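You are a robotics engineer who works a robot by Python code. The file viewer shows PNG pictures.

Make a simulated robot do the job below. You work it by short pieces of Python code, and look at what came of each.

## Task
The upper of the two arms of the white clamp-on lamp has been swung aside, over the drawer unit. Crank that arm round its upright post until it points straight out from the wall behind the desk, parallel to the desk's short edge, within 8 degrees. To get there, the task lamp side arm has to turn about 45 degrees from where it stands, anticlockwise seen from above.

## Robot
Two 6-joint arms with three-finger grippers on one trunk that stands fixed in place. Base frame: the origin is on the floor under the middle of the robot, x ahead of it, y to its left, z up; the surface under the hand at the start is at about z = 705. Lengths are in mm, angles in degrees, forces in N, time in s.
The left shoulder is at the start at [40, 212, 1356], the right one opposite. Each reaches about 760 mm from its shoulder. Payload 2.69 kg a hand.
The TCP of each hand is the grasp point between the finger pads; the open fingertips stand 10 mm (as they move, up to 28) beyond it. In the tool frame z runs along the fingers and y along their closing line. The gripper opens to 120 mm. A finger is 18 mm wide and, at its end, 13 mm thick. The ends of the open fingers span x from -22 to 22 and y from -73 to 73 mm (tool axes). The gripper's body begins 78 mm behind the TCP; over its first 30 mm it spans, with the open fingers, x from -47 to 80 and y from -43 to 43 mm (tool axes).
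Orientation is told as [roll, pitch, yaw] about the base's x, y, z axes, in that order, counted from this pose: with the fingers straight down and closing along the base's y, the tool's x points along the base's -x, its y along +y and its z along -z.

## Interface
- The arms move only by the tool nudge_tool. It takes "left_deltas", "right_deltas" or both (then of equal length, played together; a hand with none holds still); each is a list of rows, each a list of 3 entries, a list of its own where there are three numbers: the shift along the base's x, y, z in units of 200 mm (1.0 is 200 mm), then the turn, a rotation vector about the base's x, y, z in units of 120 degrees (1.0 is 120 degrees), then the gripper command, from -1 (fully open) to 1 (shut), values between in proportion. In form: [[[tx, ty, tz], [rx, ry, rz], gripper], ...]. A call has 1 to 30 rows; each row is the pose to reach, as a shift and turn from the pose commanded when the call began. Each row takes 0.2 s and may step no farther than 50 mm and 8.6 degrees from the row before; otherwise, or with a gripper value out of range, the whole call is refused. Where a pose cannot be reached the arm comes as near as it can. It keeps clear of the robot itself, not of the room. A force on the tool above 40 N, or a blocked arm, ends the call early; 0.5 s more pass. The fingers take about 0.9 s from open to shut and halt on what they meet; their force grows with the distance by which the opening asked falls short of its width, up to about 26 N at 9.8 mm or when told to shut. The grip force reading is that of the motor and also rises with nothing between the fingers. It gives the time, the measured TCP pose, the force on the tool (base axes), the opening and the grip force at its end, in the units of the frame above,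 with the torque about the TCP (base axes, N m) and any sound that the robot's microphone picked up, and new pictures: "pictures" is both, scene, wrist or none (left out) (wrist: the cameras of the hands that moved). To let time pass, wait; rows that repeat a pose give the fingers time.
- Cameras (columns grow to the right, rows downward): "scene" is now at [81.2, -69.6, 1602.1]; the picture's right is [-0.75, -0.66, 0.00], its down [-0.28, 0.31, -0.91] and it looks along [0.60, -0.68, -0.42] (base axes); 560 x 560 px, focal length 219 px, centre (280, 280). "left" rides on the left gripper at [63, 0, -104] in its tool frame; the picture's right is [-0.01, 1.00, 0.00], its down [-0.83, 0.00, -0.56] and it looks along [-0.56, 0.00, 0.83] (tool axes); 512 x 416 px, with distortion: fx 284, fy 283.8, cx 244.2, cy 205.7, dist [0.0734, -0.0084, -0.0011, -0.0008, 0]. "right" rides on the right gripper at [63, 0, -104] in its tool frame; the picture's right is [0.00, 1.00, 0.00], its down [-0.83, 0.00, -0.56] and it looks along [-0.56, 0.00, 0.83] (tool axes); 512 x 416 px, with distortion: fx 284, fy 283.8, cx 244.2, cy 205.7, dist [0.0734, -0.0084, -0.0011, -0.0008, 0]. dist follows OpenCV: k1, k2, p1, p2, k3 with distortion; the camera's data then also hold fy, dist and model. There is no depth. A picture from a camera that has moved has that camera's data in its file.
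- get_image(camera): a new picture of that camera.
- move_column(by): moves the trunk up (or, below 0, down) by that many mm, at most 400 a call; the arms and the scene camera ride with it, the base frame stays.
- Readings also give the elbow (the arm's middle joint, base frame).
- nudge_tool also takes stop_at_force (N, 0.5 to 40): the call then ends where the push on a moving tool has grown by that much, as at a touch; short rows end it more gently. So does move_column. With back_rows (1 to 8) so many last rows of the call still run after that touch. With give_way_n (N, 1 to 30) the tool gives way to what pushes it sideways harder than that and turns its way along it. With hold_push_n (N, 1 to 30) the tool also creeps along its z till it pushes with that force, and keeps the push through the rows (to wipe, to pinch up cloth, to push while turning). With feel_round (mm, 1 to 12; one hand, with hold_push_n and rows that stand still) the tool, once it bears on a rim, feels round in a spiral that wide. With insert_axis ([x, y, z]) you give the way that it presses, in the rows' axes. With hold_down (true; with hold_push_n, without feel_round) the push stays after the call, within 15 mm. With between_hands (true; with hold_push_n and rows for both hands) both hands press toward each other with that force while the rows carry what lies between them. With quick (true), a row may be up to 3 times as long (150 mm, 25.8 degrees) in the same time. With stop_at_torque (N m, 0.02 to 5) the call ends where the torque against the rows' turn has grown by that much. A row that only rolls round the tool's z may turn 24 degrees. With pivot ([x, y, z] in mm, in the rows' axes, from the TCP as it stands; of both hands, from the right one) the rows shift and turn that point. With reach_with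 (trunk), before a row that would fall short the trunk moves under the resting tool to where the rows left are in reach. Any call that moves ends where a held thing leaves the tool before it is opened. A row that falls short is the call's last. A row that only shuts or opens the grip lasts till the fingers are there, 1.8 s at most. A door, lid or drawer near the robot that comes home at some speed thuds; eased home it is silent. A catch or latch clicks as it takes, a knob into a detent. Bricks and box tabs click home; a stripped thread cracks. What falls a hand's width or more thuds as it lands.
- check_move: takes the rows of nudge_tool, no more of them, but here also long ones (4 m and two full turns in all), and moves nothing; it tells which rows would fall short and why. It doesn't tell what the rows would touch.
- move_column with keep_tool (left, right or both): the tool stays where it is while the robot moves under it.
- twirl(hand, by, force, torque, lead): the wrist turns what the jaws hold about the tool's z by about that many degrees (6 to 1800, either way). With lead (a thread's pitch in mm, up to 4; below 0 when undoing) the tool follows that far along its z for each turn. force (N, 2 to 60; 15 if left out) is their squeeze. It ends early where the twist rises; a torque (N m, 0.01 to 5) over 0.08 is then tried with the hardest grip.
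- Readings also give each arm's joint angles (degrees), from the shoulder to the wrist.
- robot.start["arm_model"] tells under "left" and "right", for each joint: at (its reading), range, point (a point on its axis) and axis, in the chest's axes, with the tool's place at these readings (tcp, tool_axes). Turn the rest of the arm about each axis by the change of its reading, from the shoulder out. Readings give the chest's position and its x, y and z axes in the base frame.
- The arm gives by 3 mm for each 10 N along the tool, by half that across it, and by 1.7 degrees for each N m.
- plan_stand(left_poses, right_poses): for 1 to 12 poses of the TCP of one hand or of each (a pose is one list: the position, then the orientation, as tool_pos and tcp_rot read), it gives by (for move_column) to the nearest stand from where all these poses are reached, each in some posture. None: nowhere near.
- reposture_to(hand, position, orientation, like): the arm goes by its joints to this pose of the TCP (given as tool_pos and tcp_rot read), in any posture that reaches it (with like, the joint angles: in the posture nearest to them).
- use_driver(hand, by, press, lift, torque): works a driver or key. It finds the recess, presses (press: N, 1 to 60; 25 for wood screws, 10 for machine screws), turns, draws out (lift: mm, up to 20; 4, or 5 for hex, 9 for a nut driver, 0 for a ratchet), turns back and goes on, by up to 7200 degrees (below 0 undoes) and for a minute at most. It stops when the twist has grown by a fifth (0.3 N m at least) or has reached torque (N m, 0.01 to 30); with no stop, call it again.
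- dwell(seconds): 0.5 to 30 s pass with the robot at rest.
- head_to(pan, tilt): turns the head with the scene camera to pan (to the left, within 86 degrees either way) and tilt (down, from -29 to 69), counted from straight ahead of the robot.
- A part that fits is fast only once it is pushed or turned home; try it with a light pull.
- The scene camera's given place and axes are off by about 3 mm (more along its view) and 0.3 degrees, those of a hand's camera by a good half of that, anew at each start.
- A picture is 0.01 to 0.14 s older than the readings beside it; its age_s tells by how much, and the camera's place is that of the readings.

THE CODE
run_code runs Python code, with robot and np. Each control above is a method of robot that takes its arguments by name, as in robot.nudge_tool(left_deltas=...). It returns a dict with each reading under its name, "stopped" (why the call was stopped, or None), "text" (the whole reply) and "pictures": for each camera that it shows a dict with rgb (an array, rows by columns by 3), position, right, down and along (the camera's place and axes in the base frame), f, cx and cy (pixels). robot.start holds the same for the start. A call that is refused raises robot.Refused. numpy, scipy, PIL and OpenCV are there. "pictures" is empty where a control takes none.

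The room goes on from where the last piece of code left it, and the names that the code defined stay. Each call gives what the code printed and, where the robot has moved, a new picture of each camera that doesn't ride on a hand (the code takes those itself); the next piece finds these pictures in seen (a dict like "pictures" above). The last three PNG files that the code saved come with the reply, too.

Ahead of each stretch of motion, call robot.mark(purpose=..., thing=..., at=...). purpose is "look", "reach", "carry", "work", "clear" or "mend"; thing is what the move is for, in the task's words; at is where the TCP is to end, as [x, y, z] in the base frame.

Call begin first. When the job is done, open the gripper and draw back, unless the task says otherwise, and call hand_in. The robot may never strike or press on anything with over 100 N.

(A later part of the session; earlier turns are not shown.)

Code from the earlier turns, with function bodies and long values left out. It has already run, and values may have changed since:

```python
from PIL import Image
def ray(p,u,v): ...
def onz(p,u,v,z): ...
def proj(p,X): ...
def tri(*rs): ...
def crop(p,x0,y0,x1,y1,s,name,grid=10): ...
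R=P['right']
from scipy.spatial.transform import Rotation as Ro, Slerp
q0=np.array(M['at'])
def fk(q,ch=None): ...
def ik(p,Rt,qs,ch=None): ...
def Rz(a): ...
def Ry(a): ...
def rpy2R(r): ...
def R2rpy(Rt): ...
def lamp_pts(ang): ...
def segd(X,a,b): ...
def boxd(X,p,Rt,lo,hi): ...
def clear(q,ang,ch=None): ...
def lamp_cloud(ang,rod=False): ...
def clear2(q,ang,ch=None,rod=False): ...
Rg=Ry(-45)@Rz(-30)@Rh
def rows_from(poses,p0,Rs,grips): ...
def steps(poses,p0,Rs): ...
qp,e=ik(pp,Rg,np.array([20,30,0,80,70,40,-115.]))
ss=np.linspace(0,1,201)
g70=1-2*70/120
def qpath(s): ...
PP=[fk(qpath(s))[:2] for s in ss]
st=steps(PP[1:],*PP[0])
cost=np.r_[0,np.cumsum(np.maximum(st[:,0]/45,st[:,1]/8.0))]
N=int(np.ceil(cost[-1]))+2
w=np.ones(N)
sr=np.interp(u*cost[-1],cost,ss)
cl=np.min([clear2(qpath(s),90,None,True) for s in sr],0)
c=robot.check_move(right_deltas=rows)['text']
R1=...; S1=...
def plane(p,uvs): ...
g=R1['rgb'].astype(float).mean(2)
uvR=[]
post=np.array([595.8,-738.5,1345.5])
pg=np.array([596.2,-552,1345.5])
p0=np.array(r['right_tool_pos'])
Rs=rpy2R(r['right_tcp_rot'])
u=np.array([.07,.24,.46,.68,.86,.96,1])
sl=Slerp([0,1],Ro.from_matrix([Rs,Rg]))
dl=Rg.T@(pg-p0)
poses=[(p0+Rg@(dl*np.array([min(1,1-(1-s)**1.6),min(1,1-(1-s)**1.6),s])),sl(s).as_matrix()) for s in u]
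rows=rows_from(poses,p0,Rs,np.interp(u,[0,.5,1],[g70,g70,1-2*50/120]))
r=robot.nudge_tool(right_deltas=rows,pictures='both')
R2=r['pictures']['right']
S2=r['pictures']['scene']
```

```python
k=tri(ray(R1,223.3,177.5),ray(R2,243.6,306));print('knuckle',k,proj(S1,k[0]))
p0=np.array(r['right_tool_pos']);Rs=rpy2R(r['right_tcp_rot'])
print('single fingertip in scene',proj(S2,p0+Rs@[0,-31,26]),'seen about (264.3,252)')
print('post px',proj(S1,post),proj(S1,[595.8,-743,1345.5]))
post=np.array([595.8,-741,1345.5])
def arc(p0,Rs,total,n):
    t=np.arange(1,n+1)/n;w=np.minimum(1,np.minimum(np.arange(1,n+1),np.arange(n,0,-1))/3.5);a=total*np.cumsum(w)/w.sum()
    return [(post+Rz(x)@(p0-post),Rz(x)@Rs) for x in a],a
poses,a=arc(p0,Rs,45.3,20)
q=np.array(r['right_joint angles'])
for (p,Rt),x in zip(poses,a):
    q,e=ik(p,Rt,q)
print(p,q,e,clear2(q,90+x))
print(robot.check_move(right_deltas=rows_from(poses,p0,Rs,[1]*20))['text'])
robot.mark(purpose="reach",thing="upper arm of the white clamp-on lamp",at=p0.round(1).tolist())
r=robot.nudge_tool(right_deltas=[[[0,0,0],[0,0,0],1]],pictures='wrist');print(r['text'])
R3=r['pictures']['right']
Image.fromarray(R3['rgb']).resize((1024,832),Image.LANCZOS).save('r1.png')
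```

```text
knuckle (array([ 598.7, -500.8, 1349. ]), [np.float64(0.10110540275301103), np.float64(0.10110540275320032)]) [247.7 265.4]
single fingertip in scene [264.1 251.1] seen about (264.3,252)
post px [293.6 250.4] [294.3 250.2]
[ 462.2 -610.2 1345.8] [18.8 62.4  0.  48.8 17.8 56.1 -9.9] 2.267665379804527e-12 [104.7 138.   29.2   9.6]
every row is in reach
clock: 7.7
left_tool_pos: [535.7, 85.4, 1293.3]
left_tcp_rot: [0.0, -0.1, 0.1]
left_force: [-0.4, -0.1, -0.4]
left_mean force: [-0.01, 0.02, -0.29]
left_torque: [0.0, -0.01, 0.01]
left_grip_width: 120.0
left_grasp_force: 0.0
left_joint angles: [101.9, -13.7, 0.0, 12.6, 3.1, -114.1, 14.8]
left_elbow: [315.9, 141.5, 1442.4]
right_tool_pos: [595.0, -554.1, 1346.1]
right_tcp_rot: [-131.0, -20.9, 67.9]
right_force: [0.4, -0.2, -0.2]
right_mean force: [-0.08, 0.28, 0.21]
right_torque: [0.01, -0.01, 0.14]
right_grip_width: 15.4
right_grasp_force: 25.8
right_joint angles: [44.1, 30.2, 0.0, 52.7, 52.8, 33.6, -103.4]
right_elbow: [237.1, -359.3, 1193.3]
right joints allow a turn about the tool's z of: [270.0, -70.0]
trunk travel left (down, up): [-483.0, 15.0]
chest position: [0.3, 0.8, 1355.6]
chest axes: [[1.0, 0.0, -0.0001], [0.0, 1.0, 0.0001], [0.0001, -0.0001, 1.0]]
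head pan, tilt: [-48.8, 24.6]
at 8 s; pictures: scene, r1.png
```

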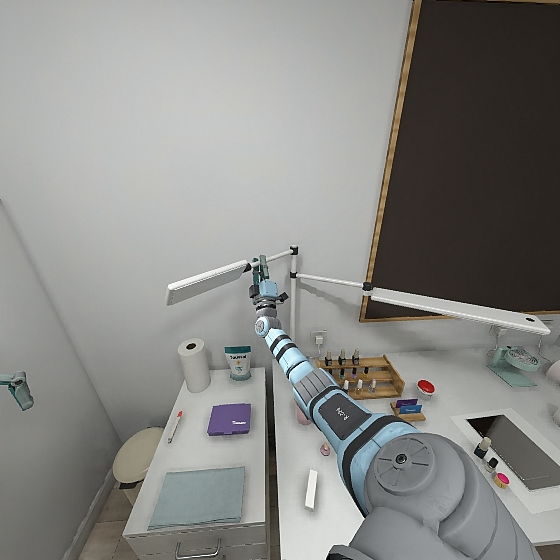

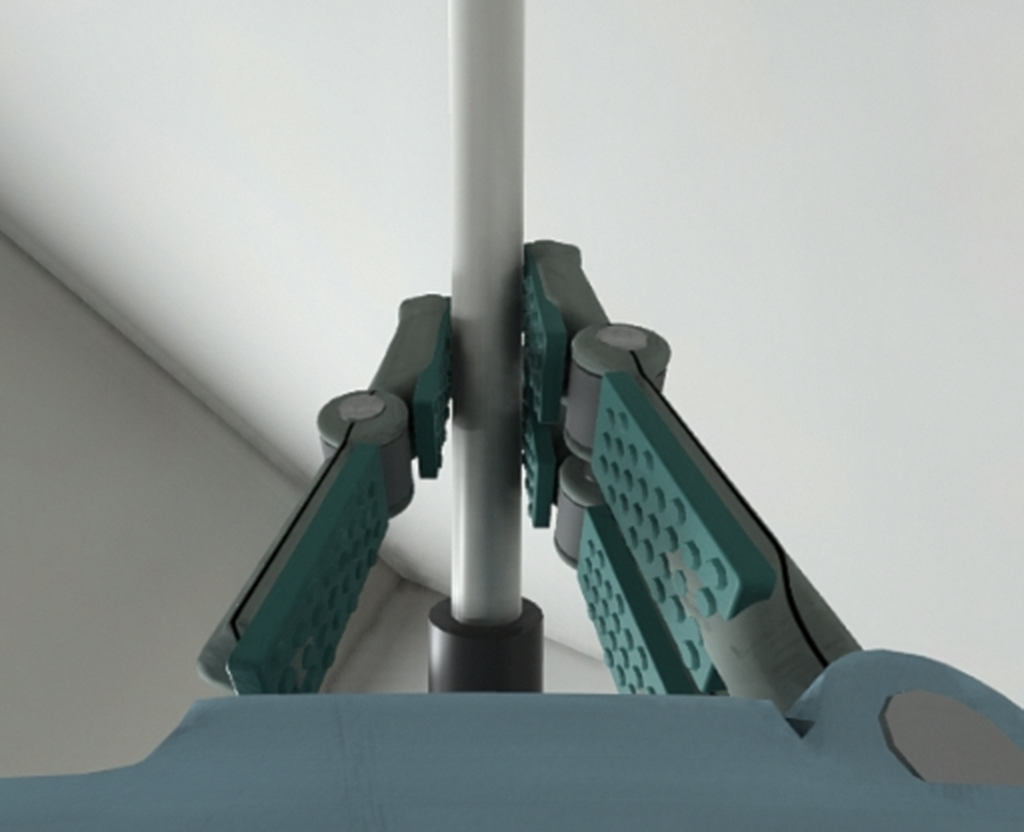

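```python
post=np.array([596.5,-741,1345.5])
p0=np.array(r['right_tool_pos']);Rs=rpy2R(r['right_tcp_rot'])
poses,a=arc(p0,Rs,45.3,22)
robot.mark(purpose="work",thing="upper arm of the white clamp-on lamp",at=poses[-1][0].round(1).tolist())
r=robot.nudge_tool(right_deltas=rows_from(poses,p0,Rs,[1]*22),stop_at_force=30,pictures='both');print(r['text'])
R4=r['pictures']['right'];S4=r['pictures']['scene']
Image.fromarray(R4['rgb']).resize((1024,832),Image.LANCZOS).save('r1.png')
crop(S4,230,230,370,380,7,'a.png')
```

```text
clock: 14.3
left_tool_pos: [536.3, 85.9, 1293.1]
left_tcp_rot: [0.0, 0.0, 0.0]
left_force: [-1.4, 0.3, -0.7]
left_torque: [0.01, 0.03, 0.0]
left_grip_width: 120.0
left_grasp_force: 0.0
left_joint angles: [102.2, -13.7, 0.0, 12.1, 3.2, -113.9, 14.7]
left_elbow: [314.5, 141.1, 1443.5]
right_tool_pos: [465.8, -610.6, 1344.2]
right_tcp_rot: [-131.2, -20.5, 113.3]
right_force: [2.4, 0.0, -0.4]
right_torque: [-0.04, -0.07, 0.03]
right_grip_width: 15.4
right_grasp_force: 25.3
right_joint angles: [19.7, 61.9, 0.0, 48.4, 16.7, 56.2, -9.7]
right_elbow: [110.4, -468.6, 1236.2]
right joints allow a turn about the tool's z of: [180.0, -160.0]
trunk travel left (down, up): [-483.0, 15.0]
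chest position: [1.3, -1.3, 1356.6]
chest axes: [[1.0, 0.0, -0.0011], [0.0, 1.0, 0.0006], [0.0011, -0.0006, 1.0]]
head pan, tilt: [-48.8, 24.6]
at 14 s; pictures: scene, r1.png, a.png
```

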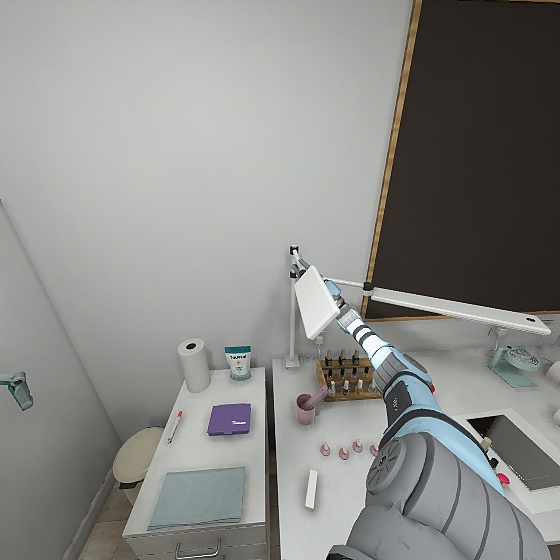

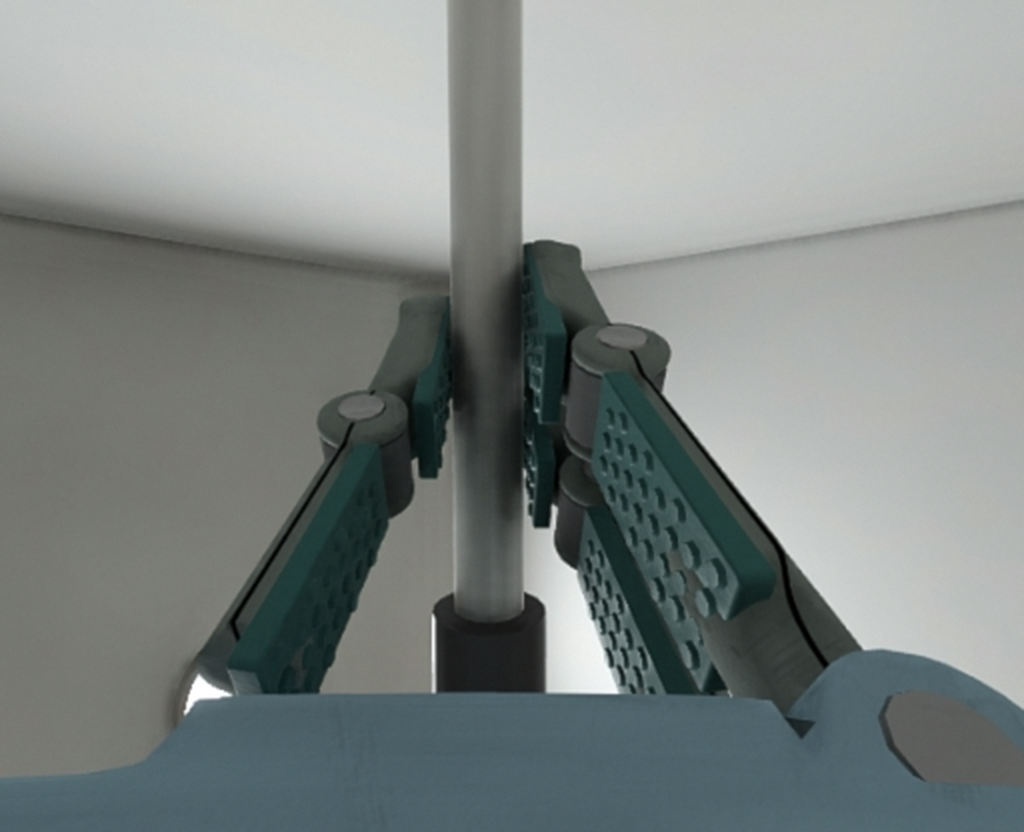

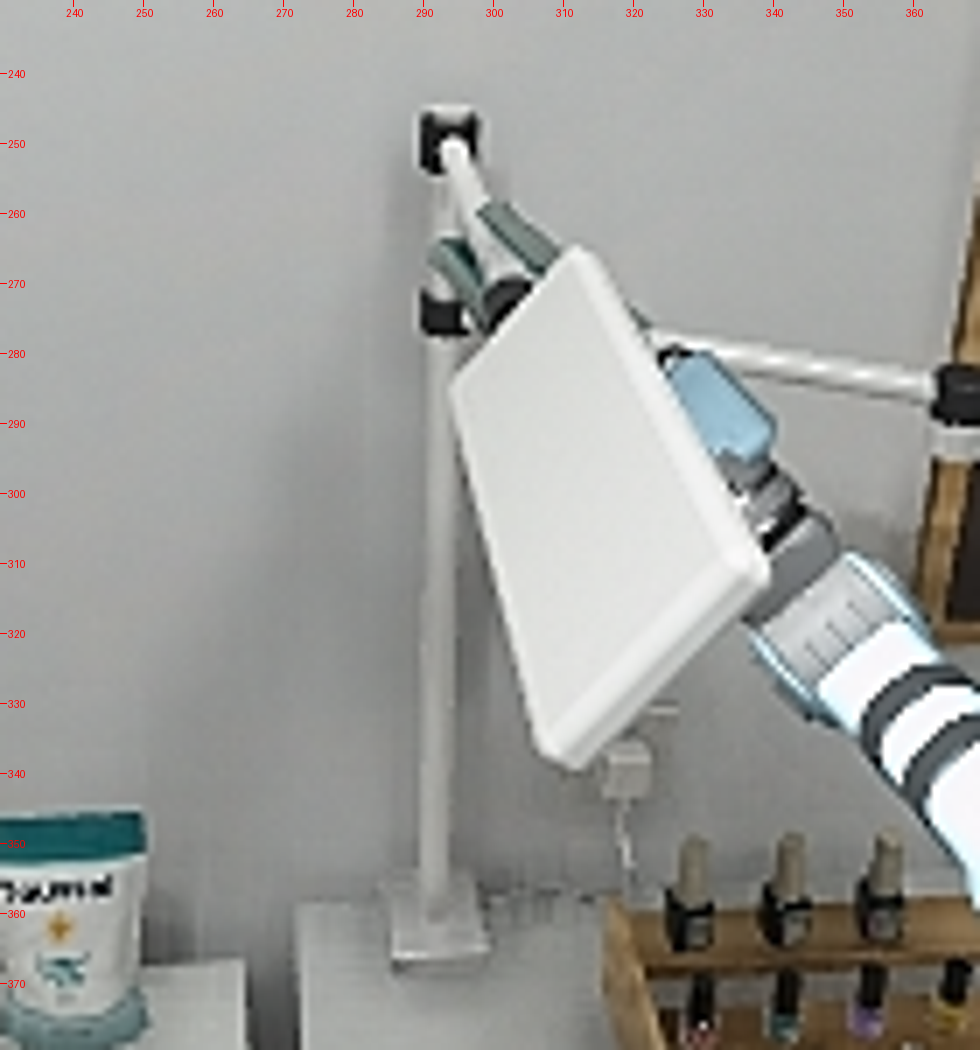

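```python
def hd(a,b): return round(float(np.degrees(np.arctan2(b[1]-a[1],b[0]-a[0]))),1)
A=onz(S4,293.6,250.3,1345.5);B=onz(S4,323.5,324.3,1345.5);print('lamp',A,B,hd(A,B),np.linalg.norm(B-A))
print('desk short edge',hd(onz(S4,272,359,740),onz(S4,280,555,740)),'drawer edge',hd(onz(S4,264.5,367,705),onz(S4,264.5,521,705)))
p0=np.array(r['right_tool_pos']);Rs=rpy2R(r['right_tcp_rot'])
u=np.array([.06,.22,.45,.68,.87,.97,1])
poses=[(p0,Rs)]+[(p0-130*s*Rs[:,2]-np.array([0,0,20])*s**3,Rs) for s in u]
rows=rows_from(poses,p0,Rs,[g70]+list(np.interp(u,[0,.2,.8],[g70,g70,-1])))
q=np.array(r['right_joint angles'])
for p,Rt in poses:
    q,e=ik(p,Rt,q);print(p,q,round(e,1),clear2(q,135),fk(q)[2][3],fk(q)[2][5])
print(robot.check_move(right_deltas=rows)['text'])
```

```text
lamp [ 595.9 -738.1 1345.5] [ 250.3 -390.4 1345.5] 134.8 490.27090864669304
desk short edge 134.9 drawer edge 134.9
[ 465.8 -610.6 1344.2] [21.3 61.3  0.  46.7 14.8 56.9 -8.8] 0.0 [103.  136.3  30.2  12. ] [ 117.1 -468.1 1234.5] [ 293.4 -629.5 1208.2]
[ 459.7 -611.3 1339.4] [18.8 61.9  0.  47.4 17.4 57.7 -9.9] 0.0 [107.2 141.4  37.2  12. ] [ 110.9 -469.6 1233.9] [ 287.3 -630.2 1203.4]
[ 443.4 -613.1 1326.3] [ 12.5  63.3   0.   48.9  23.6  60.1 -12.9] 0.0 [116.8 153.6  55.3  12.1] [  95.8 -472.9 1233.2] [ 271.  -632.  1190.4]
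[ 420.  -615.6 1306.3] [  4.7  64.5   0.   49.6  30.6  64.6 -16. ] 0.0 [127.7 168.5  82.5  12.7] [  78.1 -475.7 1232.3] [ 247.6 -634.5 1170.3]
[ 396.6 -618.2 1283.4] [ -0.9  64.2   0.   48.2  34.3  70.  -17.4] 0.0 [135.9 180.7 111.6  34.8] [  65.9 -475.1 1227.9] [ 224.2 -637.1 1147.4]
[ 377.3 -620.3 1261.2] [ -2.9  62.6   0.   44.8  34.2  74.9 -17. ] 0.0 [140.9 188.1 138.   58.1] [  60.9 -471.3 1219.6] [ 204.9 -639.2 1125.3]
[ 367.2 -621.4 1248.1] [ -2.7  61.2   0.   41.7  32.9  77.9 -16.1] 0.0 [142.5 190.2 152.9  73.1] [  61.1 -467.9 1213.3] [ 194.7 -640.3 1112.2]
[ 364.1 -621.7 1244. ] [ -2.5  60.7   0.   40.6  32.3  78.9 -15.7] 0.0 [142.8 190.5 157.5  77.6] [  61.7 -466.7 1211.2] [ 191.7 -640.6 1108. ]
every row is in reach
at 14 s; pictures: scene
```

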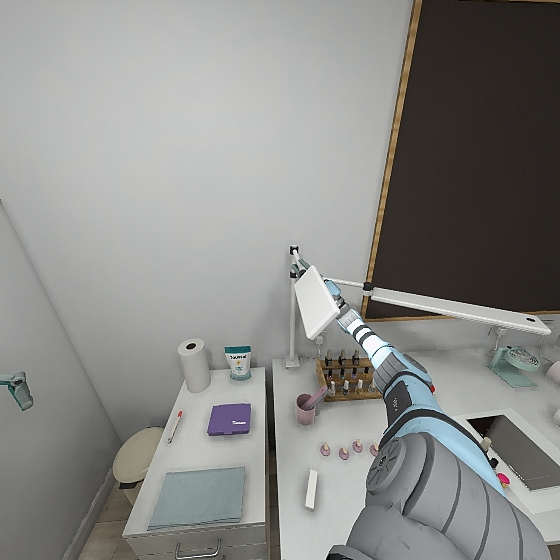

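```python
robot.mark(purpose="clear",thing="upper arm of the white clamp-on lamp",at=poses[-1][0].round(1).tolist())
r=robot.nudge_tool(right_deltas=rows,pictures='both');print(r['text'])
R5=r['pictures']['right'];S5=r['pictures']['scene']
Image.fromarray(R5['rgb']).resize((1024,832),Image.LANCZOS).save('r1.png')
crop(S5,230,230,370,380,7,'a.png')
```

```text
clock: 17.0
left_tool_pos: [535.0, 85.0, 1293.6]
left_tcp_rot: [0.0, -0.1, 0.0]
left_force: [-0.3, 0.2, -0.5]
left_torque: [0.02, 0.0, 0.04]
left_grip_width: 120.0
left_grasp_force: 0.0
left_joint angles: [102.2, -13.7, 0.0, 12.1, 3.2, -113.9, 14.7]
left_elbow: [314.5, 141.1, 1443.5]
right_tool_pos: [362.1, -621.2, 1245.3]
right_tcp_rot: [-131.4, -20.9, 113.1]
right_force: [0.3, -0.3, 0.6]
right_torque: [-0.02, -0.03, -0.02]
right_grip_width: 120.2
right_grasp_force: 0.1
right_joint angles: [-5.8, 61.7, 0.0, 44.0, 35.9, 77.8, -17.7]
right_elbow: [52.8, -469.8, 1215.0]
right joints allow a turn about the tool's z of: [190.0, -150.0]
trunk travel left (down, up): [-483.0, 15.0]
chest position: [1.3, -0.3, 1355.9]
chest axes: [[1.0, 0.0, -0.0001], [0.0, 1.0, 0.0003], [0.0001, -0.0003, 1.0]]
head pan, tilt: [-48.8, 24.6]
at 17 s; pictures: scene, r1.png, a.png
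```

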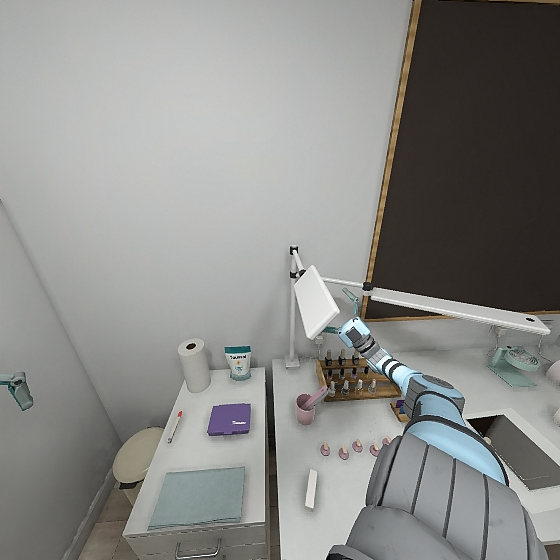

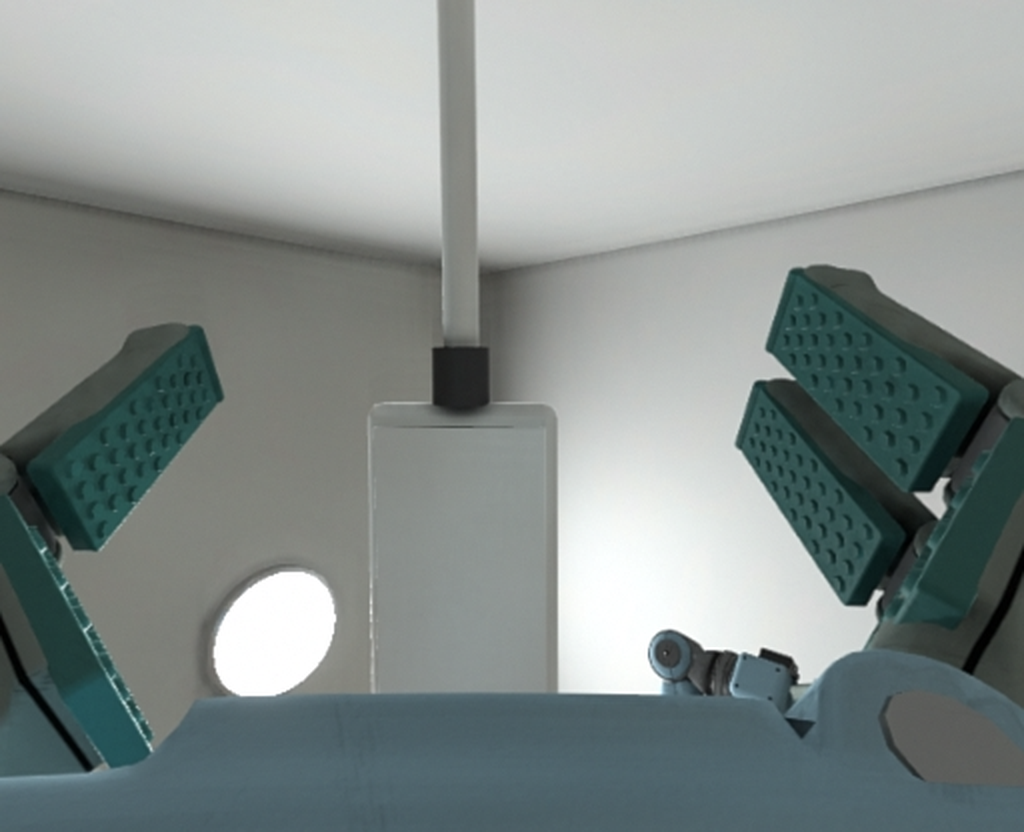

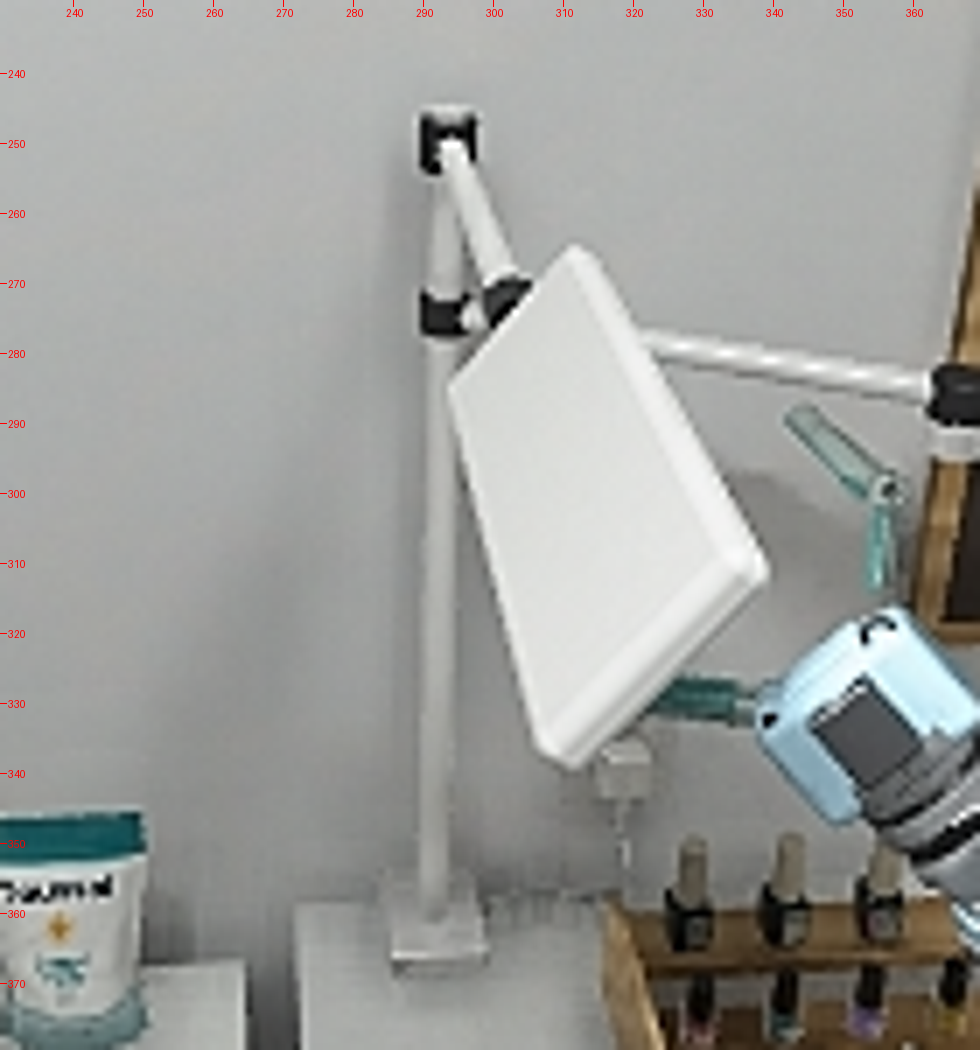

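Request:
hand_in()

```text
Handed in.
```

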